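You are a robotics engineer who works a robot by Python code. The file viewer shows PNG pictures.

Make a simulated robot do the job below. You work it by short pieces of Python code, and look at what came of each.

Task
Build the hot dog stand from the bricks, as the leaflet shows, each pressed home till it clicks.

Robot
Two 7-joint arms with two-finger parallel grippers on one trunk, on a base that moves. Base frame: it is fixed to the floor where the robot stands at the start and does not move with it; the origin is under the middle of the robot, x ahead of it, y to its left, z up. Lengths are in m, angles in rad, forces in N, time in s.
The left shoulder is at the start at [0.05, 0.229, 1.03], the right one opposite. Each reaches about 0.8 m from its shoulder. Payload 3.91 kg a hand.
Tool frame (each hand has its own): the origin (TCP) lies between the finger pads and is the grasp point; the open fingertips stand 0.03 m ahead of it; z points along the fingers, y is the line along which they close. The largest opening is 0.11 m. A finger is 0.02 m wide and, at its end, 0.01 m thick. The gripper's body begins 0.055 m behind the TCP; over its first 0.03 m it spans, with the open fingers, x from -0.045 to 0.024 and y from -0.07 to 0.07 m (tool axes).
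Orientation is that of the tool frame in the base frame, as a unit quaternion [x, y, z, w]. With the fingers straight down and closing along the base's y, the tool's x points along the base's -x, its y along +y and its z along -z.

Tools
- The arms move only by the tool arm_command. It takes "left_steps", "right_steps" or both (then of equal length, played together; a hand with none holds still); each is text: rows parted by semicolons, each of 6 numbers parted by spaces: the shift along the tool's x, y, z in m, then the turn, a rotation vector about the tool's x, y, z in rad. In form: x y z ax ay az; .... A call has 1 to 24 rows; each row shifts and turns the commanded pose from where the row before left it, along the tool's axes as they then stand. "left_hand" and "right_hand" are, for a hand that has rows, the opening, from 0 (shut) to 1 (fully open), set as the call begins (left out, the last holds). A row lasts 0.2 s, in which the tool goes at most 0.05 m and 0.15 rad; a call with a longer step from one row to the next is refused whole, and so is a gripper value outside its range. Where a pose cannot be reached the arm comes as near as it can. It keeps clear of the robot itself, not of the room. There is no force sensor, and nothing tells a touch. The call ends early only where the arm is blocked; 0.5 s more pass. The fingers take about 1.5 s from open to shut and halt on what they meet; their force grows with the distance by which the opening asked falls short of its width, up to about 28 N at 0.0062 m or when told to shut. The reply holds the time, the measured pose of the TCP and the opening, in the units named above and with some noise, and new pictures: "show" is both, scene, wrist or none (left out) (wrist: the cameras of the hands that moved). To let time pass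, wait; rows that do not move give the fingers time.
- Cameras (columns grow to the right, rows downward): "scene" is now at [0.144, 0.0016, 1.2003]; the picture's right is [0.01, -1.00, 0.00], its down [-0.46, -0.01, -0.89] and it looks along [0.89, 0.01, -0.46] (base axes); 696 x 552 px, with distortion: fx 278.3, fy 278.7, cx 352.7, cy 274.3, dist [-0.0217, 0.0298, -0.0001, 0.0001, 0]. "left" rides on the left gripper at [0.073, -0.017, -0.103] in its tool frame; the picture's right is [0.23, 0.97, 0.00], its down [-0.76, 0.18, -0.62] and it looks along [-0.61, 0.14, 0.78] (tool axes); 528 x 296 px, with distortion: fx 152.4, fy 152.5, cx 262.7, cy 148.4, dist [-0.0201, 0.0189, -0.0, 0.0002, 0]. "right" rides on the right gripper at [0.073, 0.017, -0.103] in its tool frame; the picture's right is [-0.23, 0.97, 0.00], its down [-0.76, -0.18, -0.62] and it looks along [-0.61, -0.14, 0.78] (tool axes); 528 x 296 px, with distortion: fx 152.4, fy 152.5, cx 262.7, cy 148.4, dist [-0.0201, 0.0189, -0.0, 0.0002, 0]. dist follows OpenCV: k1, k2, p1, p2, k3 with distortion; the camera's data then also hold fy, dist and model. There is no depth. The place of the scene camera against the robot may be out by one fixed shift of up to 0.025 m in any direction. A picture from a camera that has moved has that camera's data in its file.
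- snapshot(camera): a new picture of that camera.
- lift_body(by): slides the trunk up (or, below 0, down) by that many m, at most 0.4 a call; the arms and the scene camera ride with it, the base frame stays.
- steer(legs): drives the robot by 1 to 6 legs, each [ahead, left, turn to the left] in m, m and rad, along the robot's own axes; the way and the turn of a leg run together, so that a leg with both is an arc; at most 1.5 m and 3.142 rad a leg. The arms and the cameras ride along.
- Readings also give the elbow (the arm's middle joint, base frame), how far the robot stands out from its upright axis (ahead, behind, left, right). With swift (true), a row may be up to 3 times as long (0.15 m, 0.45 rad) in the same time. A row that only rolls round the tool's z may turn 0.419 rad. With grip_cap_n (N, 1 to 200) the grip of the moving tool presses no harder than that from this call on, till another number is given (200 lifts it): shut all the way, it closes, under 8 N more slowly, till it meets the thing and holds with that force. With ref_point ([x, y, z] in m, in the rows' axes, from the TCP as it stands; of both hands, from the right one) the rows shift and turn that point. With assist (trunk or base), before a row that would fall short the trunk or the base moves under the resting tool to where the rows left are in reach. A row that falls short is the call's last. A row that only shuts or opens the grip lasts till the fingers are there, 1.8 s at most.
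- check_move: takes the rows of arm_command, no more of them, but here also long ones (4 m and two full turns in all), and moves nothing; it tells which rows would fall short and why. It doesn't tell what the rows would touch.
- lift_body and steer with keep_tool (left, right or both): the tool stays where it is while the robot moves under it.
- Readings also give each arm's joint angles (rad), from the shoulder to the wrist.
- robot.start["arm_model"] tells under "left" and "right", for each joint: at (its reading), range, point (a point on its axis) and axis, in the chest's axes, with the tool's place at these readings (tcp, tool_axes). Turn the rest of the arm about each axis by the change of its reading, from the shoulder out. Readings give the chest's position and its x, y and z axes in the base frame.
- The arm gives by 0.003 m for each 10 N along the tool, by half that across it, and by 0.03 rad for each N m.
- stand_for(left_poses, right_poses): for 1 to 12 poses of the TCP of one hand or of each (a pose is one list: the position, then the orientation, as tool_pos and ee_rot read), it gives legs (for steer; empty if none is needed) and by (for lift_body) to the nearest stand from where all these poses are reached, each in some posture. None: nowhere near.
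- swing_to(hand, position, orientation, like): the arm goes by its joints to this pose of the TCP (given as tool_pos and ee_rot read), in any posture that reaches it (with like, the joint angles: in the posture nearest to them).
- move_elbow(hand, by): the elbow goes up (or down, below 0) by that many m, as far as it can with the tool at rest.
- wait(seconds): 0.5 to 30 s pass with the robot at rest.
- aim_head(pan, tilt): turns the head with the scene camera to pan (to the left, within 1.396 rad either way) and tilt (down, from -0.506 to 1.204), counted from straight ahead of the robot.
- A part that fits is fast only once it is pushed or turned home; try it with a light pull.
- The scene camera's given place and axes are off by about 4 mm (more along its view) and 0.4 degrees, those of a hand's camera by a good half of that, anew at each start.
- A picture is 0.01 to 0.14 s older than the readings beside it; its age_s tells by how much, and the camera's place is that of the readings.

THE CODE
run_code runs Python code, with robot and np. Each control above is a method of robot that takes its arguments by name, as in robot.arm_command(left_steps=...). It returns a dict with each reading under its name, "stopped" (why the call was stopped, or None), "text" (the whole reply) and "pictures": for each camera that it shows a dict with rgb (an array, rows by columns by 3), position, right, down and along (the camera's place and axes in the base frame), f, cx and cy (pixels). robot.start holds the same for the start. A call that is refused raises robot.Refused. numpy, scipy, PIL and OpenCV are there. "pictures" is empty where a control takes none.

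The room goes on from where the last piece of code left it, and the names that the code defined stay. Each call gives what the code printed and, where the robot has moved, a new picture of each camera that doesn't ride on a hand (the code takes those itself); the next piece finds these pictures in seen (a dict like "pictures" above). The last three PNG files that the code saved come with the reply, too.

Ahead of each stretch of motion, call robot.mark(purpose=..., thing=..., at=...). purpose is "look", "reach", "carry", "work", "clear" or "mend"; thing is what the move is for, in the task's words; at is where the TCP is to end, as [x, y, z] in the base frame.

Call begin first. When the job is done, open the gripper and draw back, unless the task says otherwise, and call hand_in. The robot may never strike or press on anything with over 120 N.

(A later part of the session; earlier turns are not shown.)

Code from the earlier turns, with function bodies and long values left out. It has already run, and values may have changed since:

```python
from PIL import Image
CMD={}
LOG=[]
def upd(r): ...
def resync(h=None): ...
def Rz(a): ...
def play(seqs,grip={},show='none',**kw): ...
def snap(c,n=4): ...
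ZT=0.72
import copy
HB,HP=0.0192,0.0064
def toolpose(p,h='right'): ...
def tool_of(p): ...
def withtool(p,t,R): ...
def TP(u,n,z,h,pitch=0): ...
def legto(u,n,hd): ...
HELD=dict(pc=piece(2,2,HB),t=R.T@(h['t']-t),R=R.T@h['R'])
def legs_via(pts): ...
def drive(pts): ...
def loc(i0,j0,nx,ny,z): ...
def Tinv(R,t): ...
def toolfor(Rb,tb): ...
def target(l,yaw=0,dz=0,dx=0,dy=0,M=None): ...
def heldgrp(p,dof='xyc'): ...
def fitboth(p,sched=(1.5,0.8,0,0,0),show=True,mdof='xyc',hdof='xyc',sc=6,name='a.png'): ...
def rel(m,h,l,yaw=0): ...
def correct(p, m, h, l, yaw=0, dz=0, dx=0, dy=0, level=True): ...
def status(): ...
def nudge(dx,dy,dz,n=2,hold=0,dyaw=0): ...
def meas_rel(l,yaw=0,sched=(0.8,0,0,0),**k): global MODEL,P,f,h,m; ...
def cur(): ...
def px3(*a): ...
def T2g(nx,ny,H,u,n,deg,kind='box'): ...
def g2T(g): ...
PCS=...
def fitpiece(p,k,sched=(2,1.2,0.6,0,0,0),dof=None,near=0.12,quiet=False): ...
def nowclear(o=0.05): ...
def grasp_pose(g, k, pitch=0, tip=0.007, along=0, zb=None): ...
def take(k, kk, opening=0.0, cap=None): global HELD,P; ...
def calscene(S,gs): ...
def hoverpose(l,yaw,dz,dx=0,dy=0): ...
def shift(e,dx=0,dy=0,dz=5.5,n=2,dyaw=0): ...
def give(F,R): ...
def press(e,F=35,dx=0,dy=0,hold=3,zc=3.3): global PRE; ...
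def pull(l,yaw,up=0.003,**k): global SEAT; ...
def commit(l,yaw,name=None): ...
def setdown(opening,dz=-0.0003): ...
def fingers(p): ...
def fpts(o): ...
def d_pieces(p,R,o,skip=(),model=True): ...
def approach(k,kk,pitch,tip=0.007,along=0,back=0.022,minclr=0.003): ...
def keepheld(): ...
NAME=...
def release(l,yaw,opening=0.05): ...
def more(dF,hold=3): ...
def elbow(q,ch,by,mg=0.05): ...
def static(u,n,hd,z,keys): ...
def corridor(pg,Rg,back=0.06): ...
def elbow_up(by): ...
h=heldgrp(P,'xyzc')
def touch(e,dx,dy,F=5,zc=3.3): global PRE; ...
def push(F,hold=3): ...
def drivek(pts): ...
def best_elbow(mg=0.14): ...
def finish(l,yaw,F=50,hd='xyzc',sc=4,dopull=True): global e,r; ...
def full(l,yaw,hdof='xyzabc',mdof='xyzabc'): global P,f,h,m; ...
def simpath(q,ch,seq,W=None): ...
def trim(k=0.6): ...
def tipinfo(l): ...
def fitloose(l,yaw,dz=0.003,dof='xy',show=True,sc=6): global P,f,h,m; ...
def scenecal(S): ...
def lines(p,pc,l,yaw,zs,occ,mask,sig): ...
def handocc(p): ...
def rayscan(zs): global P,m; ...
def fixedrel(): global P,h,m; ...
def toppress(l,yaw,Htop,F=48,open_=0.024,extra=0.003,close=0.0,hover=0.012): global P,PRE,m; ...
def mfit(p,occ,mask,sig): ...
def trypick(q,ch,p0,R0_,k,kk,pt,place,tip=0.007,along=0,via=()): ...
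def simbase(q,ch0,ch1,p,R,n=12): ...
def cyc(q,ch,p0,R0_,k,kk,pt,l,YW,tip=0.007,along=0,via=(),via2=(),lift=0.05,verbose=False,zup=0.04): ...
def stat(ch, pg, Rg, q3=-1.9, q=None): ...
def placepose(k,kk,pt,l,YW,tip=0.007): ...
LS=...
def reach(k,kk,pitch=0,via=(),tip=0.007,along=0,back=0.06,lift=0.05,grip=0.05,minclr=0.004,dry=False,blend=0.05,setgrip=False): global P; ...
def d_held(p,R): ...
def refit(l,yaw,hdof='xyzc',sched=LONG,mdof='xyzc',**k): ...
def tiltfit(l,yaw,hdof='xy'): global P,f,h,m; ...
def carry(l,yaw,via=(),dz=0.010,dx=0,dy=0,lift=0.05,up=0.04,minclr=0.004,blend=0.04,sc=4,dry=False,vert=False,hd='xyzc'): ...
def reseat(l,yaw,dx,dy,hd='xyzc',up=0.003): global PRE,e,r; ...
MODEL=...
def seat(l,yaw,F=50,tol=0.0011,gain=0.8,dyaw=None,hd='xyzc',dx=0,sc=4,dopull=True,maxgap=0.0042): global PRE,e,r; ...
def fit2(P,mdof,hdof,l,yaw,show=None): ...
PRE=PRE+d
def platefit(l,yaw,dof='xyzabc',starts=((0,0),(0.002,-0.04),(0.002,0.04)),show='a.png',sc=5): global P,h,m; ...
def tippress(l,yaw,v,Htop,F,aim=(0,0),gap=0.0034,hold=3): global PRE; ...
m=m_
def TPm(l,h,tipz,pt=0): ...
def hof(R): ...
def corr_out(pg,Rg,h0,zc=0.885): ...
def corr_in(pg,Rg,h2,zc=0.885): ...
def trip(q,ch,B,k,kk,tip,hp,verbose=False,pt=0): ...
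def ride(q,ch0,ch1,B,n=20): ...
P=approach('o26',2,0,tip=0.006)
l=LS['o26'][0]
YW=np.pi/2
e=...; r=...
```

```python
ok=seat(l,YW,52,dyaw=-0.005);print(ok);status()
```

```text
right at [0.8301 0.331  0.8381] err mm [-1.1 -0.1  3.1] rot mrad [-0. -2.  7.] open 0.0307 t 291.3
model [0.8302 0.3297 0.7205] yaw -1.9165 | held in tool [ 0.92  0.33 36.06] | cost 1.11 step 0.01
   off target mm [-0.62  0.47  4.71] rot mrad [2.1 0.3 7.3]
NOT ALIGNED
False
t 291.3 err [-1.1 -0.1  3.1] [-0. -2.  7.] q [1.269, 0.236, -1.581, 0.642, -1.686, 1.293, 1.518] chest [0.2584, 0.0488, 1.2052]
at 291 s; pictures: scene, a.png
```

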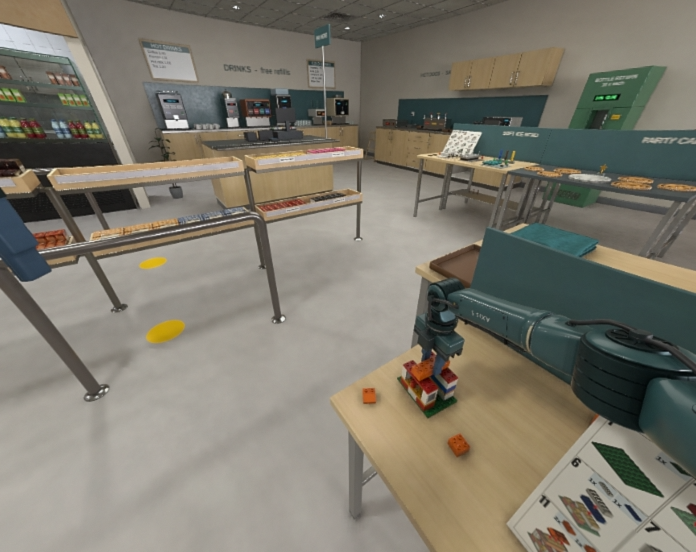

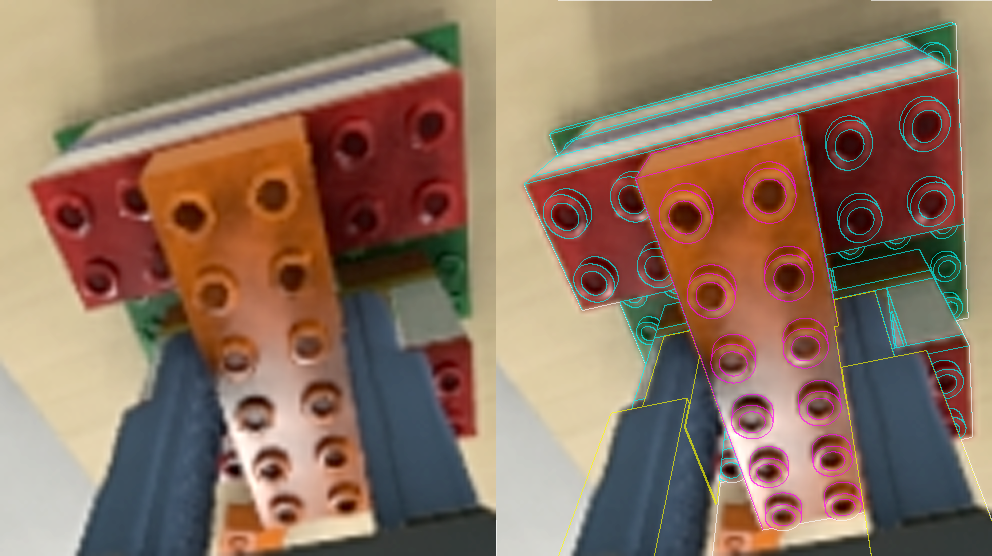

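```python
def reseat(l,yaw,dx,dy,hd='xyzc',up=0.003,dyaw=0,F=5):
    global e,r,PRE
    c,C=CMD['right'];d=MODEL['R']@np.array([dx,dy,0])*1e-3;a=PRE+[0,0,up];PRE=PRE+d;C2=Rz(dyaw)@C
    play({'right':([((c+a)/2,C)] if np.linalg.norm(c-a)>0.008 else [])+[(a,C),(a+d,C2),(PRE+[0,0,0.001],C2),(PRE+give(F,C2),C2)]})
    e,r=refit(l,yaw,hdof=hd,show=True,sc=4)
reseat(l,YW,0.55,-0.45,dyaw=-0.005,up=0.0035);status()
```

```text
right at [0.8305 0.3322 0.8376] err mm [-0.1  1.5  2.6] rot mrad [ 2. -2.  2.] open 0.0307 t 292.3
model [0.8314 0.3319 0.7207] yaw -1.9205 | held in tool [ 0.95  0.35 36.04] | cost 1.13 step 0.02
   off target mm [0.47 0.03 4.1 ] rot mrad [1.8 2.3 0.2]
t 292.3 err [-0.1  1.5  2.6] [ 2. -2.  2.] q [1.267, 0.239, -1.581, 0.648, -1.688, 1.292, 1.532] chest [0.2586, 0.0489, 1.2052]
at 292 s; pictures: scene, a.png
```

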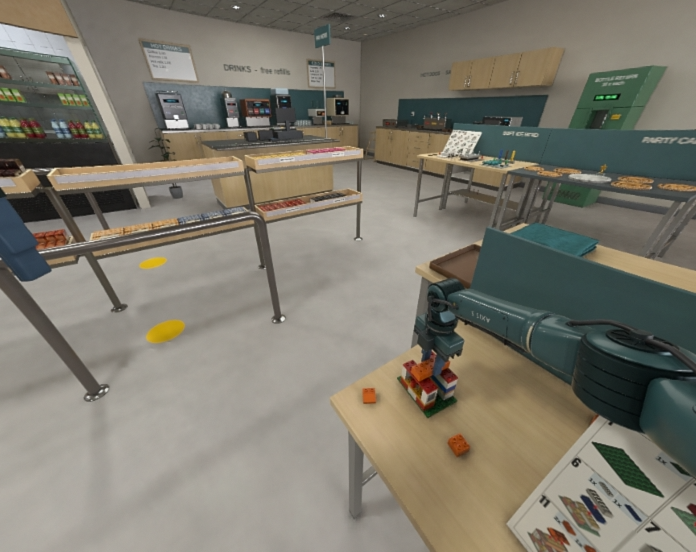

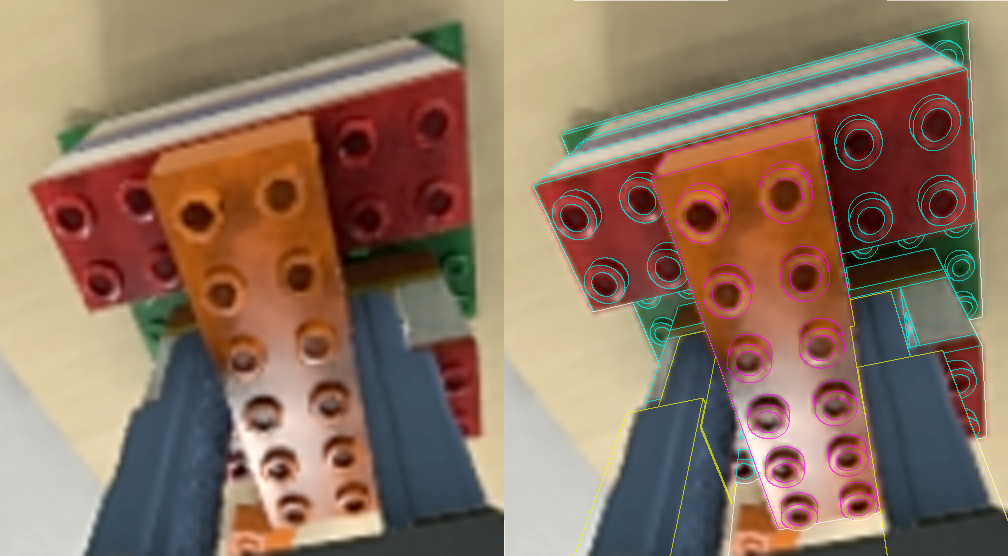

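```python
PRE=PRE+[0,0,0.0003];print(finish(l,YW,52));status()
```

```text
right at [0.8304 0.331  0.8337] err mm [-0.1  0.3 12.5] rot mrad [ 1. -4.  2.] open 0.0307 t 293.6
model [0.8312 0.3305 0.7203] yaw -1.9200 | held in tool [ 1.08  0.35 35.66] | cost 1.16 step 0.06
   off target mm [0.3  0.22 0.92] rot mrad [ 3.7  2.6 -0.4]
right at [0.8282 0.3323 0.8363] err mm [-2.4  1.6 -1.4] rot mrad [-3. -4.  2.] open 0.0307 t 294.7
model [0.829  0.3316 0.723 ] yaw -1.9206 | held in tool [ 1.09  0.33 35.68] | cost 1.17 step 0.03
   off target mm [0.2  0.19 0.8 ] rot mrad [ 4.4 -1.3  0. ]
HOLDS
True
t 294.7 err [-2.4  1.6 -1.4] [-3. -4.  2.] q [1.267, 0.243, -1.581, 0.656, -1.689, 1.293, 1.538] chest [0.2596, 0.0486, 1.2045]
at 295 s; pictures: scene, a.png
```

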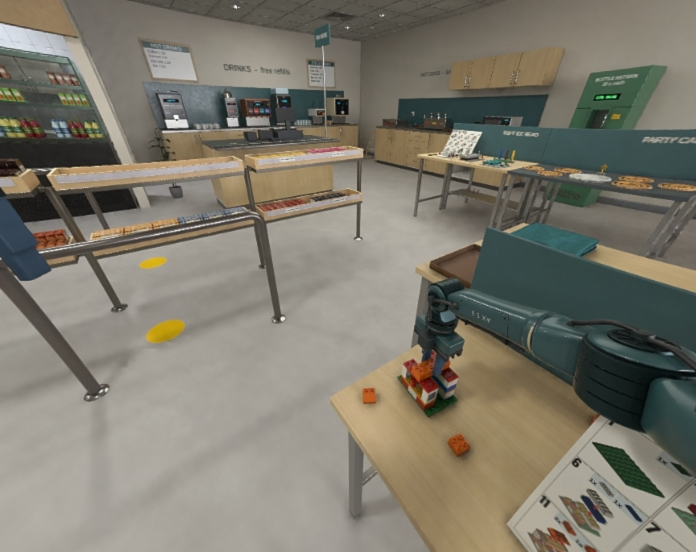

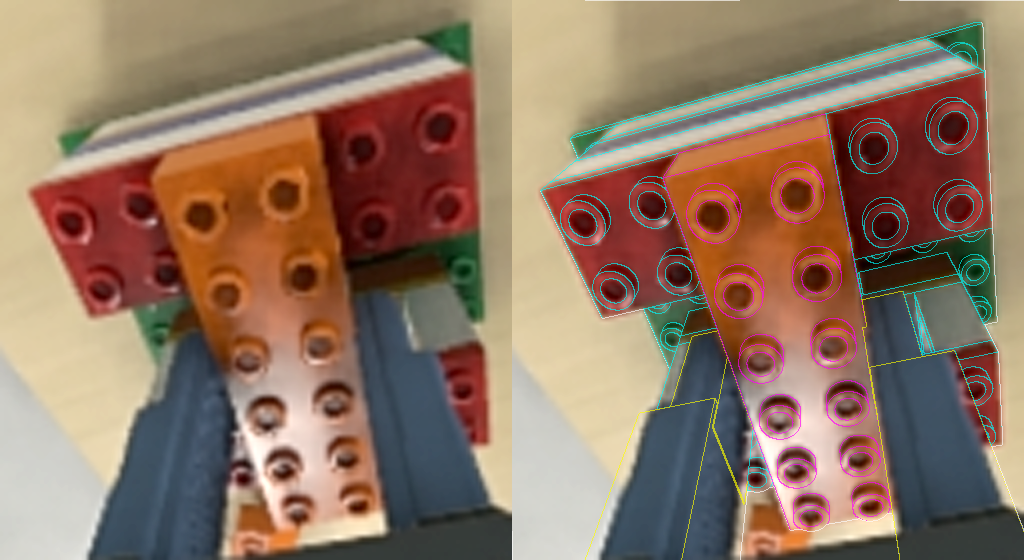

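```python
fit2(P,'xyzabc','xyzc',l,YW);fit2(P,'xyzabc','xyzabc',l,YW)
Pt=withtool(LOG[-3],*toolpose(LOG[-3]));print(Pt['st']['time'])
m_,h_=m,h
m=copy.deepcopy(m);m['t']=np.array([0.8314,0.3319,0.7207]);h=heldgrp(Pt,'xyzc');fit2(Pt,'xyzabc','xyzabc',l,YW);m,h=m_,h_
S=snap('scene',24)
Image.fromarray(S['rgb'][335:425,385:475]).resize((900,900),Image.LANCZOS).save('s.png')
```

```text
xyzabc xyzc cost 1.141 tilt [ 9.1  0.4 -0. ]   off target mm [0.16 0.36 1.04] rot mrad [-4.7 -1.7  0.1]
xyzabc xyzabc cost 1.141 tilt [ 9.2  0.4 -0. ]   off target mm [-0.19  0.15  0.95] rot mrad [-12.9  12.4  -1.7]
292.3
xyzabc xyzabc cost 1.113 tilt [ 5.5  5.6 -0. ]   off target mm [0.01 0.03 4.07] rot mrad [-9.8  8.  -0.4]
at 295 s; pictures: s.png
```

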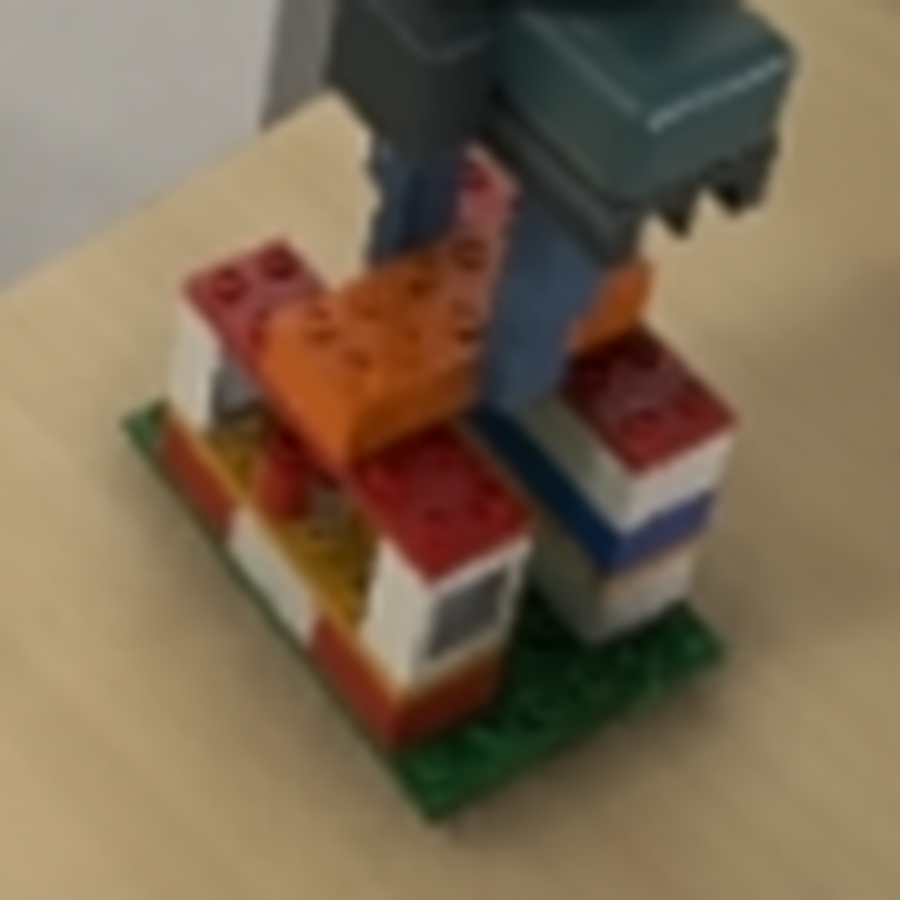

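```python
release(l,YW,0.046)
reach('brown',0,0,tip=0.0002,lift=0.04,via=[TP(0.27,0.36,0.885,-150),TP(0.45,0.405,0.865,-100)],back=0.05,blend=0.06)
```

```text
right at [0.8303 0.3317 0.8325] err mm [-0.3  1.  -0.9] rot mrad [-0. -2.  2.] open 0.0307 t 295.1
right at [0.8298 0.3317 0.8324] err mm [-0.8  1.  -1. ] rot mrad [-6.  3.  2.] open 0.0455 t 295.8
to brown err 0 0 clr(armL,armP,handL,handP) [47. 92. 37. 76.] lim j4 0.64 q [ 1.01  1.45 -1.67  1.37 -1.5   0.91 -0.72] dq 0.10
down err 0 0 clr(armL,armP,handL,handP) [ 23. 109.  31. 103.] lim j3 0.85 q [ 0.92  1.34 -1.71  1.24 -1.43  0.8  -0.77] dq 0.05
h -89.78875510856045 {'brown': 9.3}
room on the way {'M:o26': 16.0}
right at [ 0.8948 -0.1487  0.7993] err mm [-1.   0.4 -0.9] rot mrad [ 3. -0.  5.] open 0.0455 t 299.7
t 299.7 err [-1.   0.4 -0.9] [ 3. -0.  5.] q [0.955, 1.456, -1.614, 1.375, -1.501, 0.913, -0.719] chest [0.2594, 0.0486, 1.2046]
clear now (armL,armP,handL,handP) [ 46. 109.  36. 104.]
brown [0.5806 0.3828] 0.1 z 0.7200 cost 0.45 step 0.05
at 300 s; pictures: scene, a.png
```

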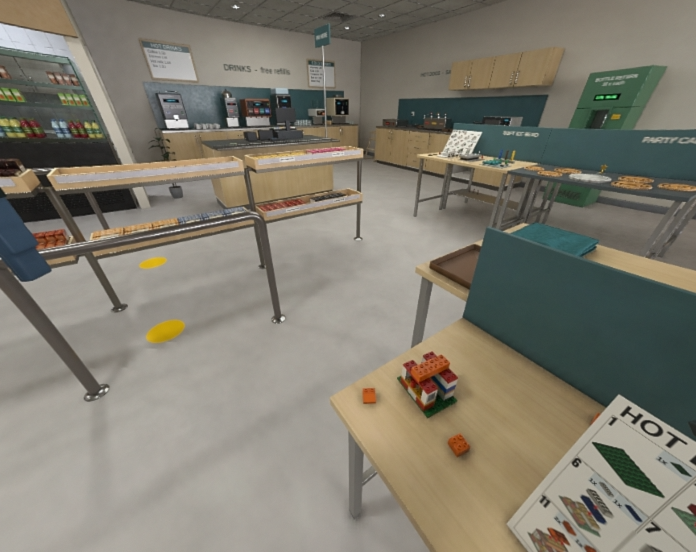

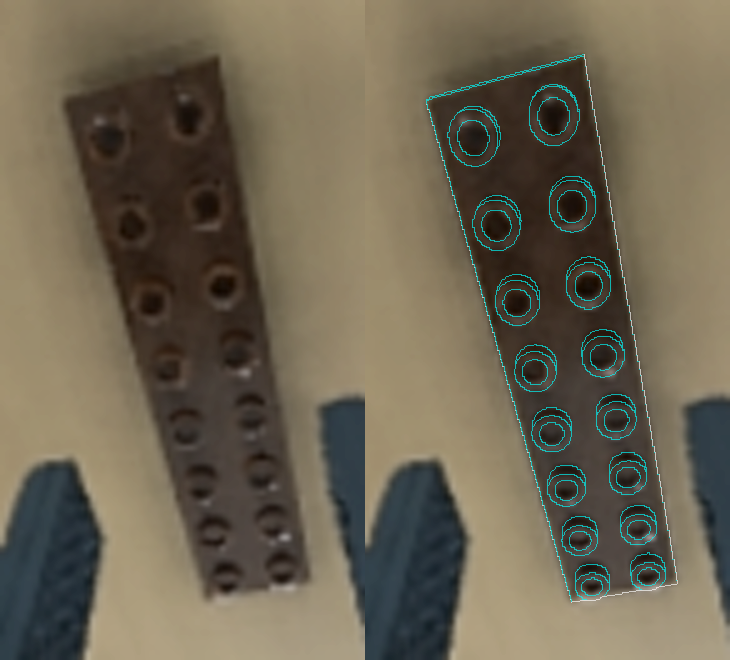

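```python
P=approach('brown',0,0,tip=0.0002);status();nowclear()
fitpiece(P,'brown',dof='xyzc',sched=(0.6,0,0,0,0,0));t_,R_=tool_of(P);fd=R_.T@(PCS['brown']['t']-t_);print('free depth',fd*1e3);PCS['brown']['t'][2]=ZT
if fd[2]<0.0316:
    take('brown',0)
    l=LS['brown'][0];YW=-np.pi/2
    carry(l,YW,via=[TP(0.45,0.41,0.87,-105),TP(0.27,0.36,0.895,-160)],lift=0.06,up=0.025,blend=0.06,dry=True)
```

```text
err 0 0 clr(armL,armP,handL,handP) [ 23. 108.  31. 103.] lim j3 0.91 q [ 0.88  1.34 -1.65  1.23 -1.45  0.81 -0.76] dq 0.05
finger room {'brown': 7.1}
right at [ 0.8944 -0.1493  0.7507] err mm [-1.7 -0.4  0.5] rot mrad [ 1. -2.  3.] open 0.0455 t 301.0
brown [0.5817 0.3821] 0.1 z 0.7200 cost 0.51 step 0.23
in tool [-0.4  0.9 30.7]
t 301.0 err [-1.7 -0.4  0.5] [ 1. -2.  3.] q [0.998, 1.351, -1.792, 1.251, -1.415, 0.791, -0.764] chest [0.2584, 0.0485, 1.2007]
clear now (armL,armP,handL,handP) [ 24. 109.  29. 105.]
brown [0.5817 0.3821] 0.1 z 0.7200 cost 0.51 step 0.01
free depth [-0.3955  0.9072 30.7315]
right at [ 0.8943 -0.1493  0.7505] err mm [-1.8 -0.4  0.3] rot mrad [2. 1. 3.] open 0.0309 t 301.5
brown [0.5818 0.3812] 0.5 z 0.7200 cost 0.54 step 0.16
yaw vs hand mrad 3.4
in tool [-0.42  0.16 30.5 ]
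carry err 0 0 clr(armL,armP,handL,handP) [27. 88. 32. 67.] lim j6 0.67 q [ 1.33  0.28 -1.65  0.74 -1.62  1.3   1.57] dq 0.09
h 172.03873664124578 room at seat {'M:rp1': 17.6, 'M:rp2': 18.0, 'M:o26': 0.5}
load room on the way {} fingers {} leaflet 32 panel 104
at 302 s; pictures: scene, a.png
```

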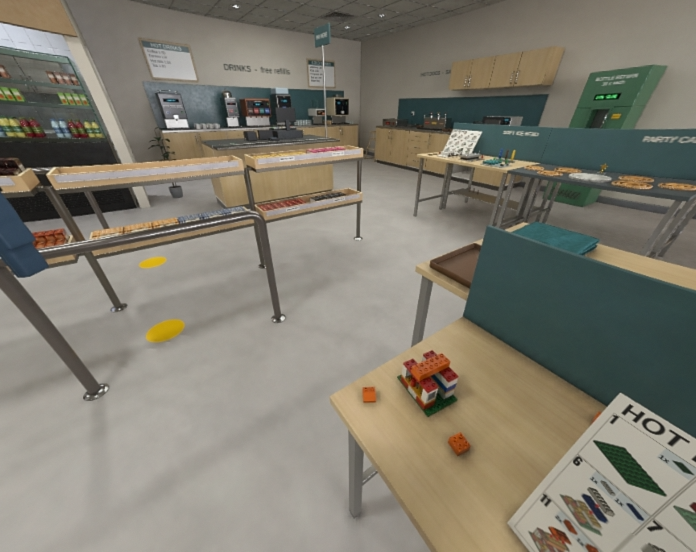

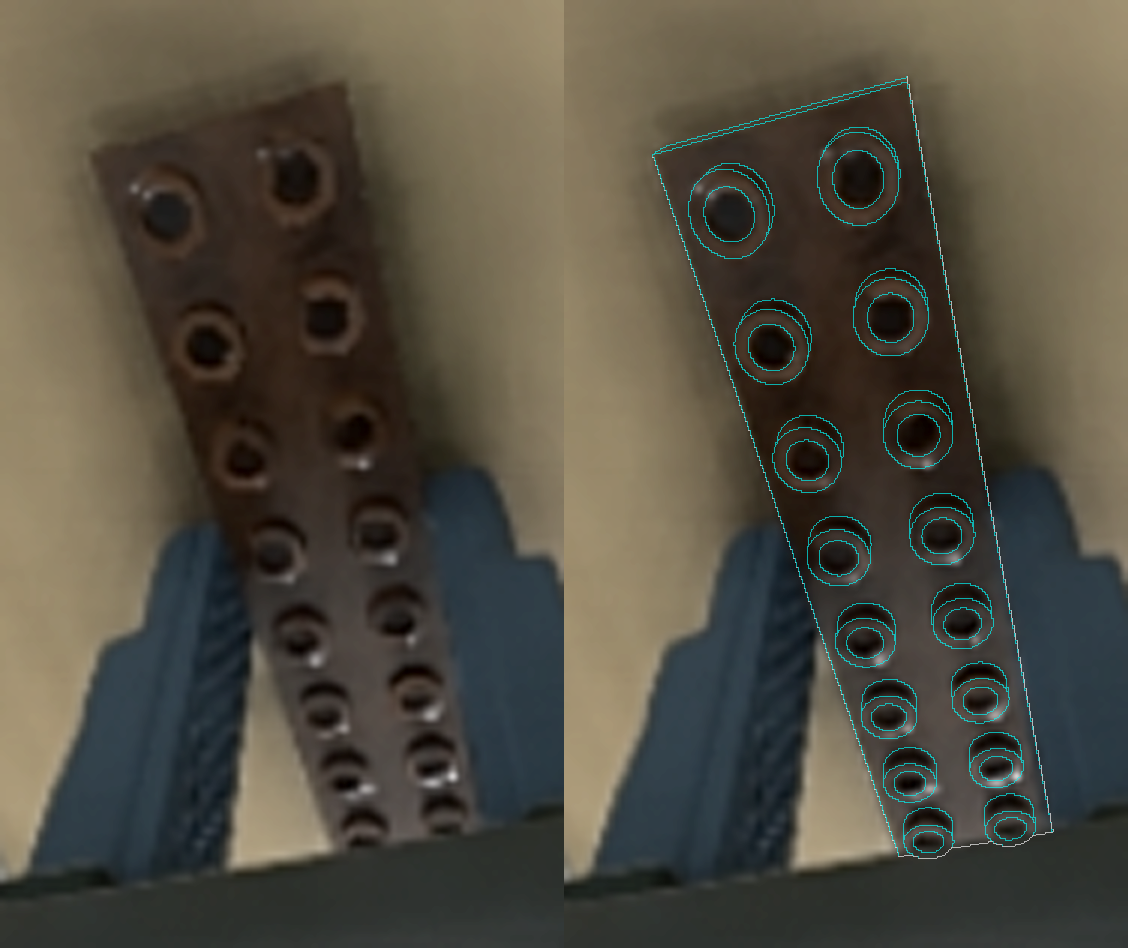

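```python
e,r=carry(l,YW,via=[TP(0.45,0.41,0.87,-105),TP(0.27,0.36,0.895,-160)],lift=0.06,up=0.025,blend=0.06,dz=0.009)
fit2(P,'xyzabc','xyzc',l,YW);
```

```text
carry err 0 0 clr(armL,armP,handL,handP) [27. 88. 32. 67.] lim j6 0.67 q [ 1.33  0.28 -1.65  0.74 -1.62  1.3   1.57] dq 0.09
h 172.03873664124578 room at seat {'M:rp1': 17.6, 'M:rp2': 18.0, 'M:o26': 0.5}
load room on the way {} fingers {} leaflet 32 panel 104
right at [0.8281 0.3324 0.8543] err mm [-1.3  0.8 -1.2] rot mrad [-3.  0.  6.] open 0.0308 t 305.8
t 305.8 err [-1.3  0.8 -1.2] [-3.  0.  6.] q [1.311, 0.281, -1.602, 0.74, -1.667, 1.319, 1.571] chest [0.2584, 0.0484, 1.2012]
model [0.8303 0.3312 0.7195] yaw -1.9194 | held in tool [-0.32  0.63 29.92] | cost 1.07 step 0.02
   off target mm [ 0.33 -2.77  8.92] rot mrad [ 1.1 -3.2 12.5]
xyzabc xyzc cost 1.059 tilt [ 6.1  4.4 -0. ]   off target mm [ 0.07 -2.44  9.03] rot mrad [-5.  -7.5 13. ]
at 306 s; pictures: scene, a.png
```

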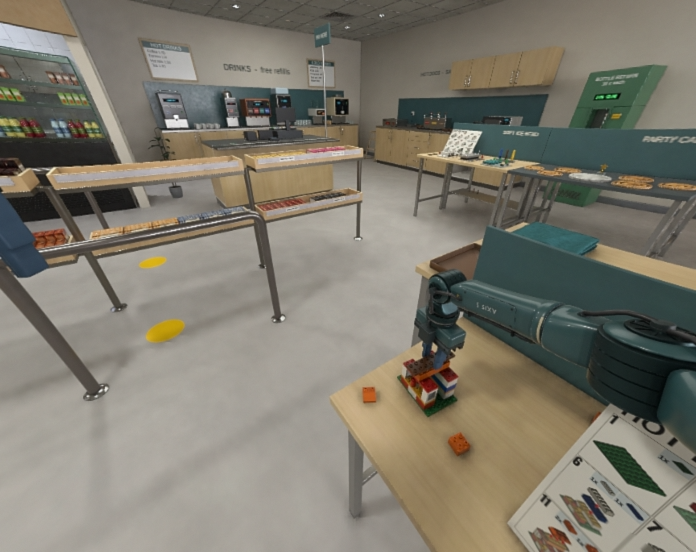

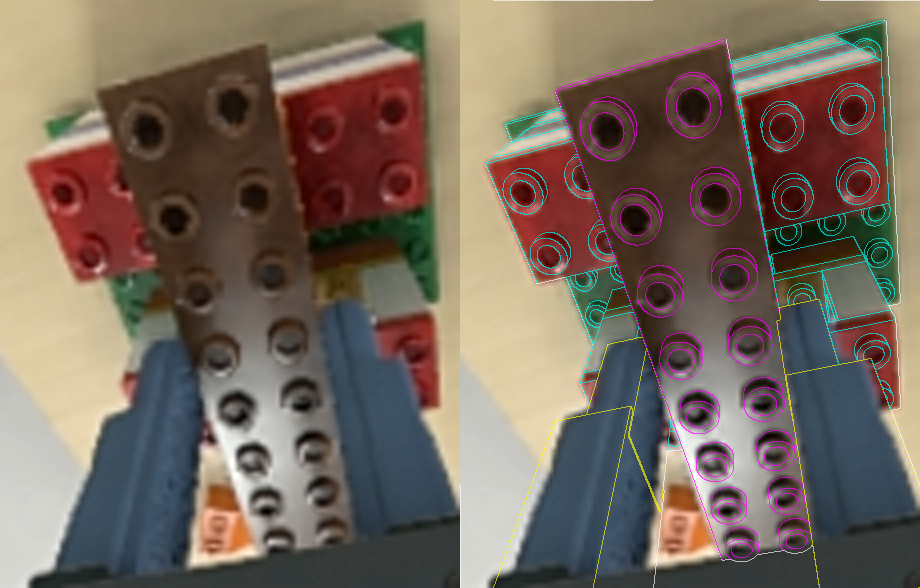

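```python
HELD['t']=np.array([-0.00045,0.00016,0.0306])
h=heldgrp(P,'');fit2(P,'xyzc','',l,YW);fit2(P,'xyzabc','',l,YW,'a.png');
e,r=refit(l,YW,hdof='')
```

```text
xyzc  cost 0.852 tilt [ 0.  0. -0.]   off target mm [-0.14 -2.9   8.17] rot mrad [ 1.1 -3.2  4.8]
xyzabc  cost 0.838 tilt [ 6.3  4.2 -0. ]   off target mm [-0.39 -2.56  8.3 ] rot mrad [-5.2 -7.3  5.2]
model [0.8303 0.3312 0.7195] yaw -1.9194 | held in tool [-0.45  0.16 30.6 ] | cost 0.83 step 0.01
   off target mm [-0.14 -2.9   8.18] rot mrad [ 1.1 -3.2  4.8]
at 306 s; pictures: a.png
```

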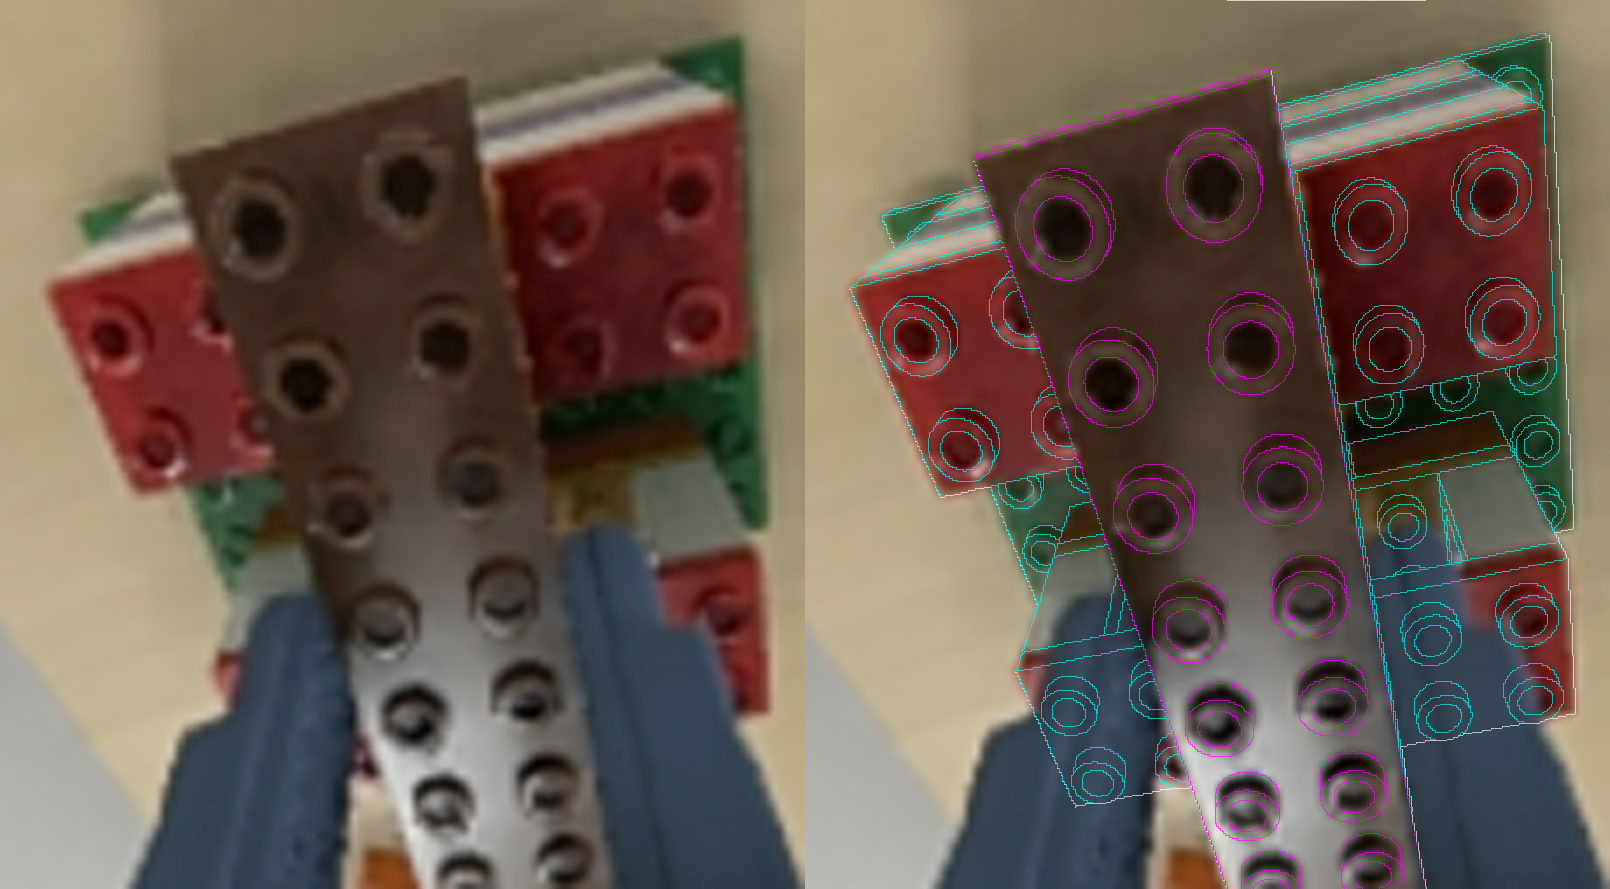

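```python
def touchdown(l,yaw,ex,ey,ez,dyaw=0,gain=0.85,hd='',F=4,sc=4):
    global e,r,PRE
    c,C=CMD['right'];piv=h['t']-tool_of(P)[0];d=MODEL['R'].T@(piv-Rz(dyaw)@piv)*1e3
    a=c+MODEL['R']@np.array([-gain*ex+d[0],-gain*ey+d[1],0])*1e-3;C=Rz(dyaw)@C;PRE=a-[0,0,ez*1e-3-0.0033]
    play({'right':[(a-[0,0,max(0,ez*1e-3-0.007)*0.8],C),(PRE+[0,0,0.002],C),(PRE+give(F,C),C)]})
    e,r=refit(l,yaw,hdof=hd,show=True,sc=sc);fit2(P,'xyzabc',hd,l,yaw)
touchdown(l,YW,-0.25,-2.7,8.25,dyaw=-0.006);status()
```

```text
right at [0.8309 0.3311 0.85  ] err mm [-0.6  0.5  0.6] rot mrad [-3.  0.  2.] open 0.0308 t 306.6
model [0.8308 0.331  0.7201] yaw -1.9214 | held in tool [-0.45  0.16 30.6 ] | cost 0.91 step 0.0
   off target mm [ 0.06 -0.35  3.3 ] rot mrad [ 1.1 -3.2 -3.4]
xyzabc  cost 0.897 tilt [ 5.7  3.3 -0. ]   off target mm [-0.13 -0.06  3.45] rot mrad [-4.6 -6.4 -3. ]
t 306.6 err [-0.6  0.5  0.6] [-3.  0.  2.] q [1.304, 0.272, -1.602, 0.714, -1.665, 1.311, 1.56] chest [0.258, 0.0483, 1.2012]
at 307 s; pictures: scene, a.png
```

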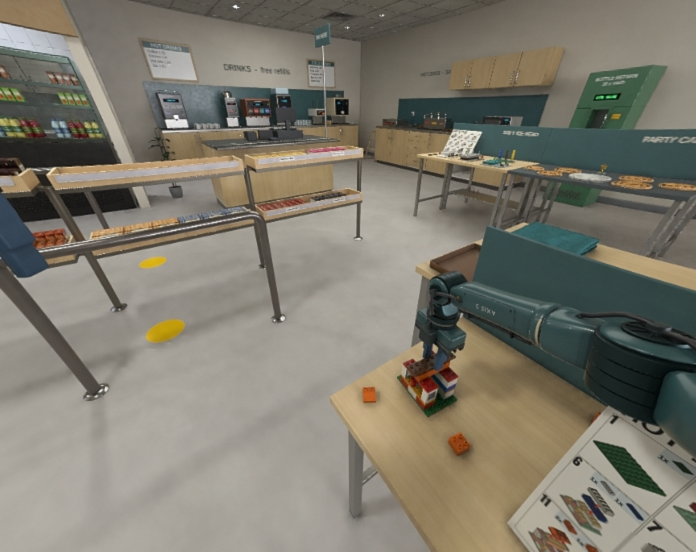

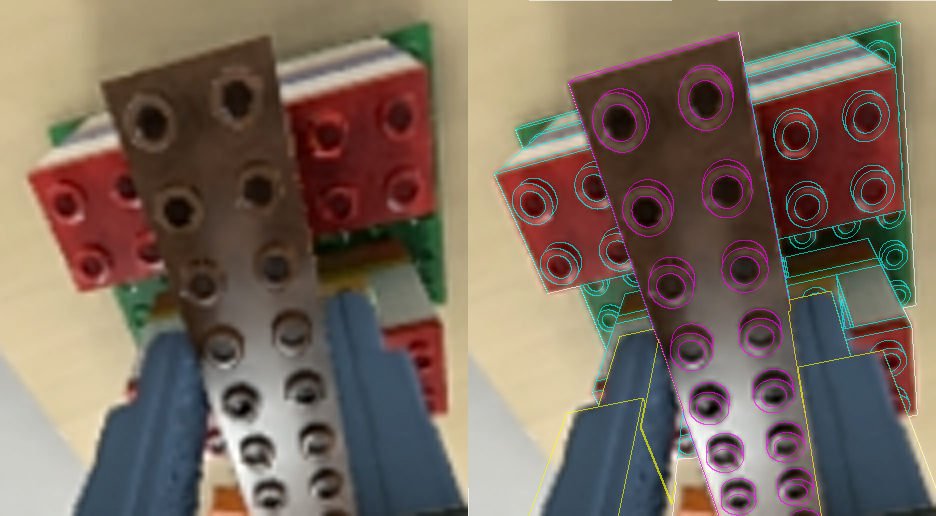

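```python
e,r=refit(l,YW,hdof='xyzc');h0=tool_of(P)[1].T@(h['t']-tool_of(P)[0])
robot.mark(purpose='work',thing=NAME[HELD['name']],at=hoverpose(l,YW,0)[0].tolist())
push(52);e,r=refit(l,YW,hdof='xyzc',show=True,sc=4);print('slip',(tool_of(P)[1].T@(h['t']-tool_of(P)[0])-h0)*1e3)
fit2(P,'xyzabc','xyzabc',l,YW);status()
```

```text
model [0.8308 0.331  0.72  ] yaw -1.9214 | held in tool [-0.3   0.61 29.89] | cost 1.07 step 0.03
   off target mm [ 0.51 -0.19  4.06] rot mrad [ 1.1 -3.2  3.9]
right at [0.8314 0.3312 0.8495] err mm [-0.1  0.6 14.5] rot mrad [-6. -2.  2.] open 0.0308 t 307.9
model [0.8313 0.3308 0.7202] yaw -1.9212 | held in tool [-0.29  0.63 29.86] | cost 1.13 step 0.05
   off target mm [ 0.37 -0.19  3.46] rot mrad [ 3.4 -4.8  3.5]
slip [ 0.0154  0.0264 -0.0314]
xyzabc xyzabc cost 1.116 tilt [ 7.4  0.9 -0. ]   off target mm [0.12 0.03 3.47] rot mrad [-10.8   7.5   3.9]
t 307.9 err [-0.1  0.6 14.5] [-6. -2.  2.] q [1.299, 0.255, -1.6, 0.679, -1.663, 1.309, 1.543] chest [0.2561, 0.0477, 1.1994]
at 308 s; pictures: scene, a.png
```

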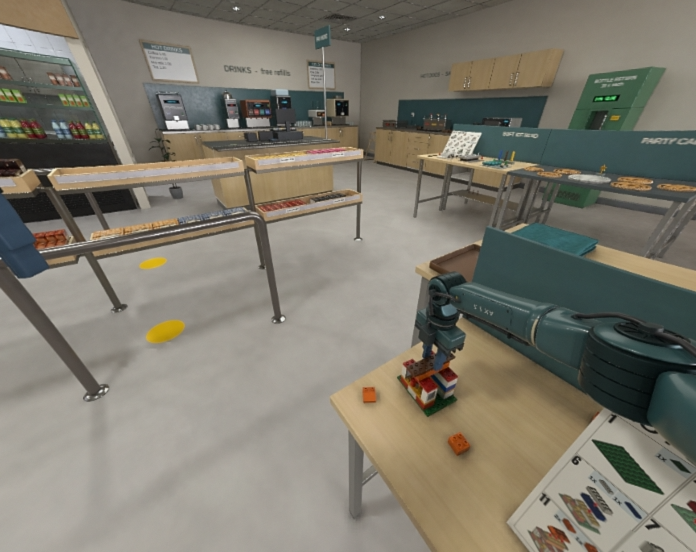

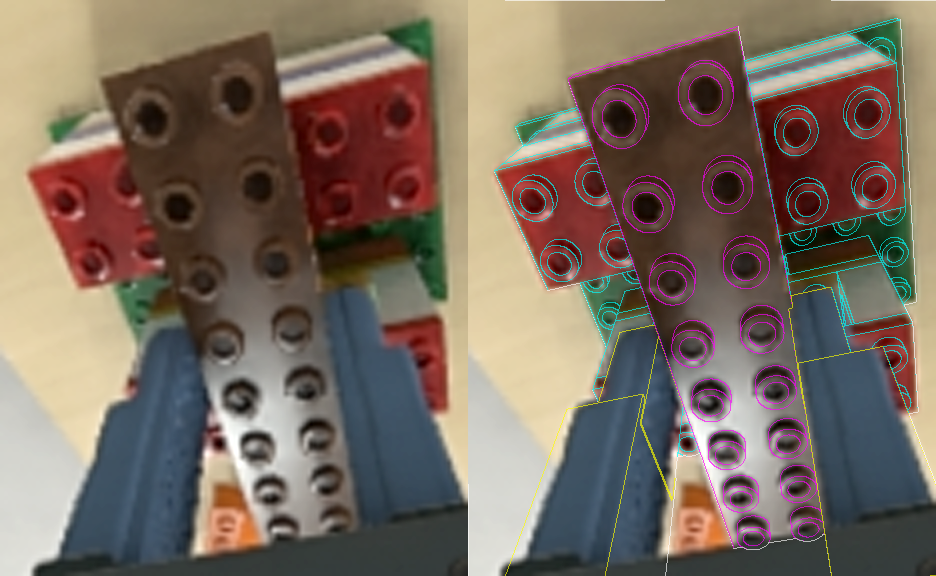

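```python
more(9);e,r=refit(l,YW,hdof='xyzc',show=True,sc=4);print('slip',(tool_of(P)[1].T@(h['t']-tool_of(P)[0])-h0)*1e3)
fit2(P,'xyzabc','xyzabc',l,YW);status()
```

```text
right at [0.8306 0.3313 0.849 ] err mm [-0.9  0.7 16.7] rot mrad [-6. -2.  2.] open 0.0308 t 309.0
model [0.8304 0.331  0.7208] yaw -1.9202 | held in tool [-0.29  0.66 28.73] | cost 1.04 step 0.04
   off target mm [ 0.4  -0.08  3.43] rot mrad [ 3.4 -4.8  2.3]
slip [ 0.0058  0.0564 -1.162 ]
xyzabc xyzabc cost 1.037 tilt [ 6.1  1.  -0. ]   off target mm [-0.07 -0.1   3.12] rot mrad [-17.3  22.9   2. ]
t 309.0 err [-0.9  0.7 16.7] [-6. -2.  2.] q [1.297, 0.251, -1.6, 0.668, -1.663, 1.307, 1.539] chest [0.2557, 0.0475, 1.1994]
at 309 s; pictures: scene, a.png
```

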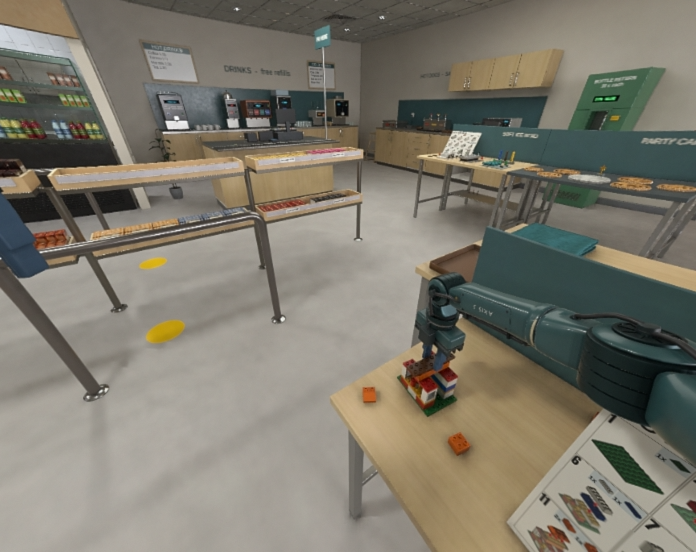

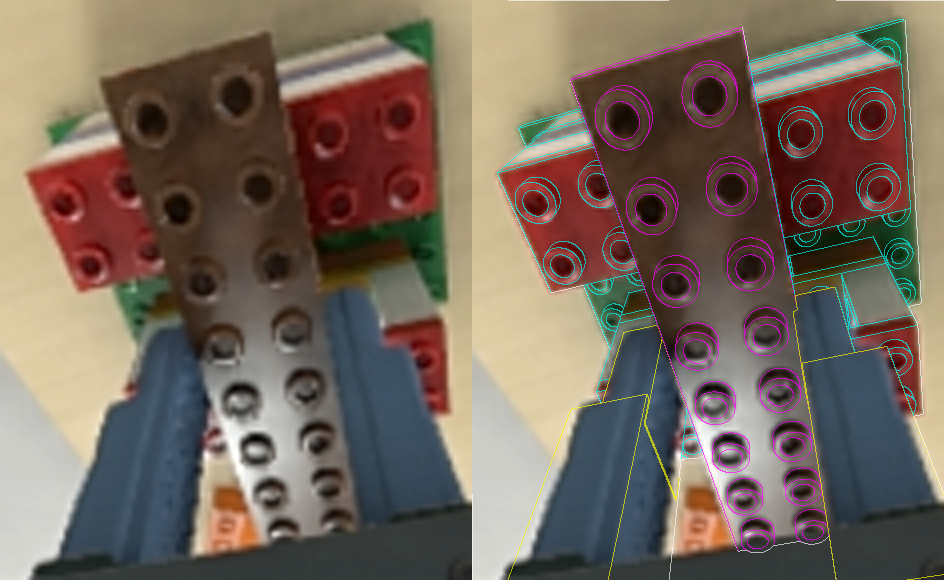

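```python
def totips(l,yaw,zc,up=0.0175):
    c,C=CMD['right'];a=np.r_[PRE[:2],zc]
    robot.mark(purpose='work',thing=NAME[HELD['name']],at=(MODEL['t']+MODEL['R']@l+[0,0,HELD['pc']['H']+0.0345]).tolist())
    play({'right':[((c+a)/2,C),(a,C)]})
    play({'right':[(a,C),(a,C),(a+[0,0,0.004],C),(a+[0,0,up*0.7],C),(a+[0,0,up],C)]},{'right':0.041})
    play({'right':[CMD['right']]},{'right':0.006})
    platefit(l,yaw,dof='xyzc',starts=((0.003,0),));return tipinfo(l)
v=totips(l,YW,0.8482,up=0.019)
```

```text
right at [0.8306 0.3314 0.849 ] err mm [-0.9  0.8  0.8] rot mrad [-4. -2.  2.] open 0.0308 t 310.2
right at [0.83   0.3306 0.8666] err mm [-1.5  0.  -0.6] rot mrad [-4. -2.  2.] open 0.041 t 312.4
right at [0.83   0.3306 0.8668] err mm [-1.5  0.  -0.4] rot mrad [-4. -2.  2.] open 0.0058 t 313.4
0.791   off target mm [ 0.29 -0.26  2.95] rot mrad [0.  0.  2.7]
model [0.8299 0.3307 0.7201] -1.9201612509330248
tip in model [ 0.1  0.3 20.7]
at 313 s; pictures: scene, a.png
```

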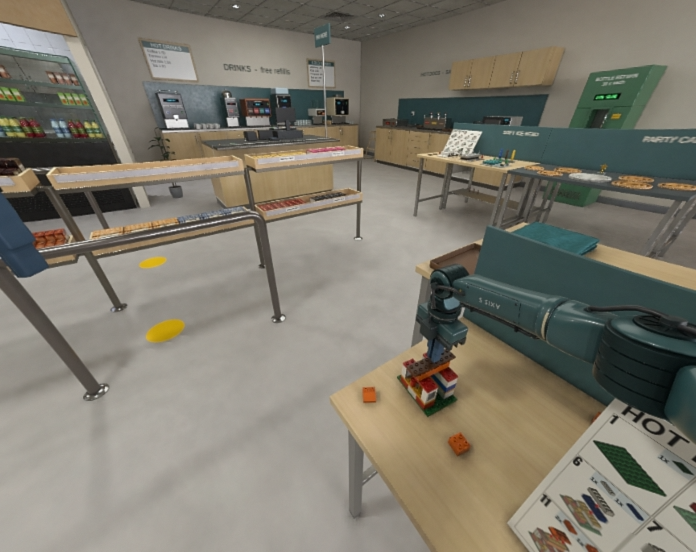

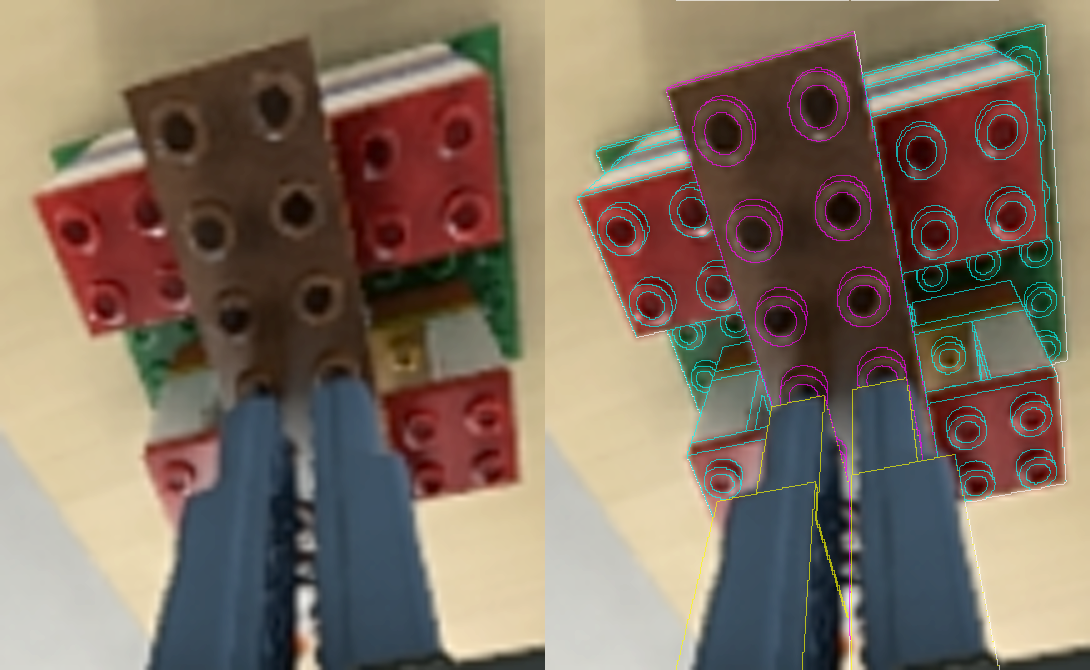

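```python
v=tippress(l,YW,v,HP,70,gap=0.0029);status()
```

```text
right at [0.8318 0.3323 0.8566] err mm [ 0.5  1.5 17.3] rot mrad [-0. -5.  4.] open 0.0057 t 315.3
0.789   off target mm [ 0.35 -0.35  0.67] rot mrad [0.  0.  1.2]
0.789   off target mm [ 0.36 -0.35  0.67] rot mrad [0.  0.  1.4]
model [0.8321 0.3319 0.7203] -1.9173250620315936
tip in model [-0.4 -0.2 10.3]
t 315.3 err [ 0.5  1.5 17.3] [-0. -5.  4.] q [1.309, 0.265, -1.597, 0.702, -1.665, 1.318, 1.553] chest [0.2557, 0.0468, 1.2001]
at 315 s; pictures: scene, a.png
```

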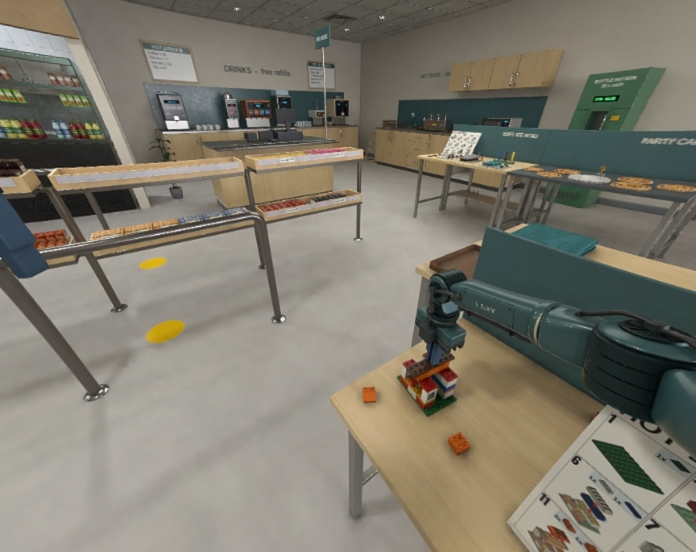

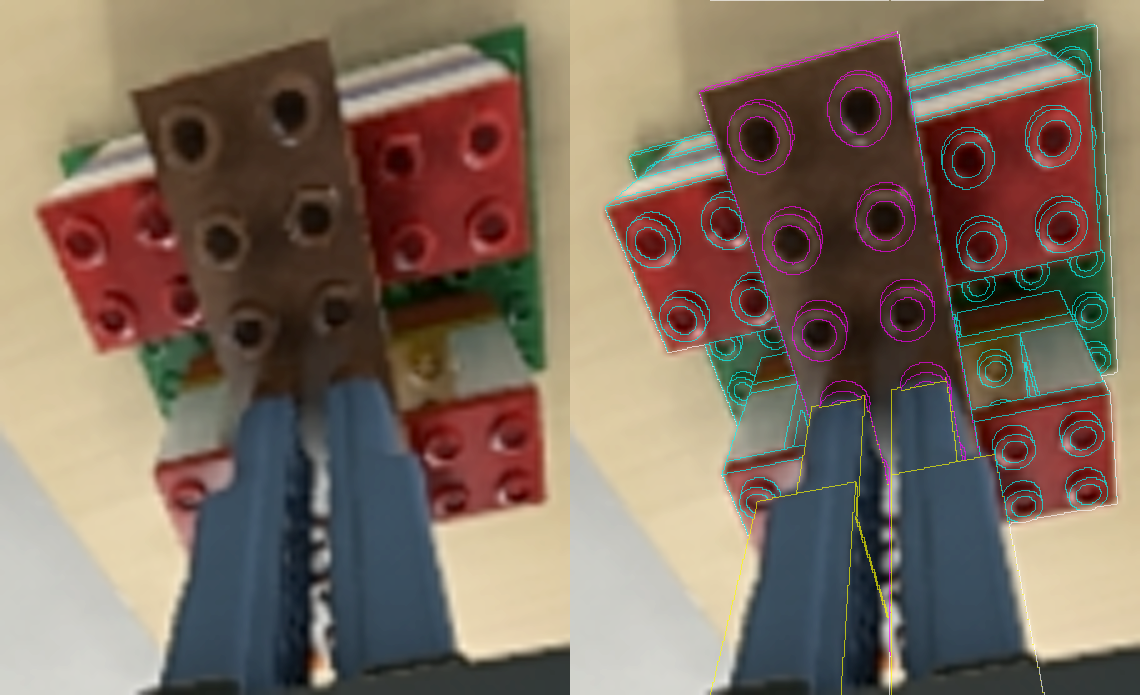

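```python
c,C=CMD['right']
robot.mark(purpose='clear',thing=NAME[HELD['name']],at=(PRE+[0,0,0.02]).tolist())
play({'right':[(PRE-[0,0,0.010],C),(PRE+[0,0,0.002],C)]})
play({'right':[(PRE+[0,0,0.012],C),(PRE+[0,0,0.018],C)]},{'right':0.046})
platefit(l,YW,starts=((0,0),));platefit(l,YW,dof='xyzc',starts=((0,0),))
S=snap('scene',24)
Image.fromarray(S['rgb'][335:425,385:475]).resize((900,900),Image.LANCZOS).save('s.png')
```

```text
right at [0.831  0.3312 0.8615] err mm [-0.3  0.4 -0.8] rot mrad [-2. -2.  4.] open 0.0058 t 316.2
right at [0.8311 0.3312 0.8785] err mm [-0.2  0.4  0.2] rot mrad [-2. -4.  4.] open 0.0456 t 316.9
1.052   off target mm [ 0.04 -0.54 -0.01] rot mrad [-15.9  40.3   1.4]
model [0.831  0.3318 0.7204] -1.9172080530842543
1.068   off target mm [ 0.48 -0.19  0.68] rot mrad [0.  0.  1.1]
model [0.831  0.3318 0.7205] -1.9171422985858835
at 317 s; pictures: scene, a.png, s.png
```

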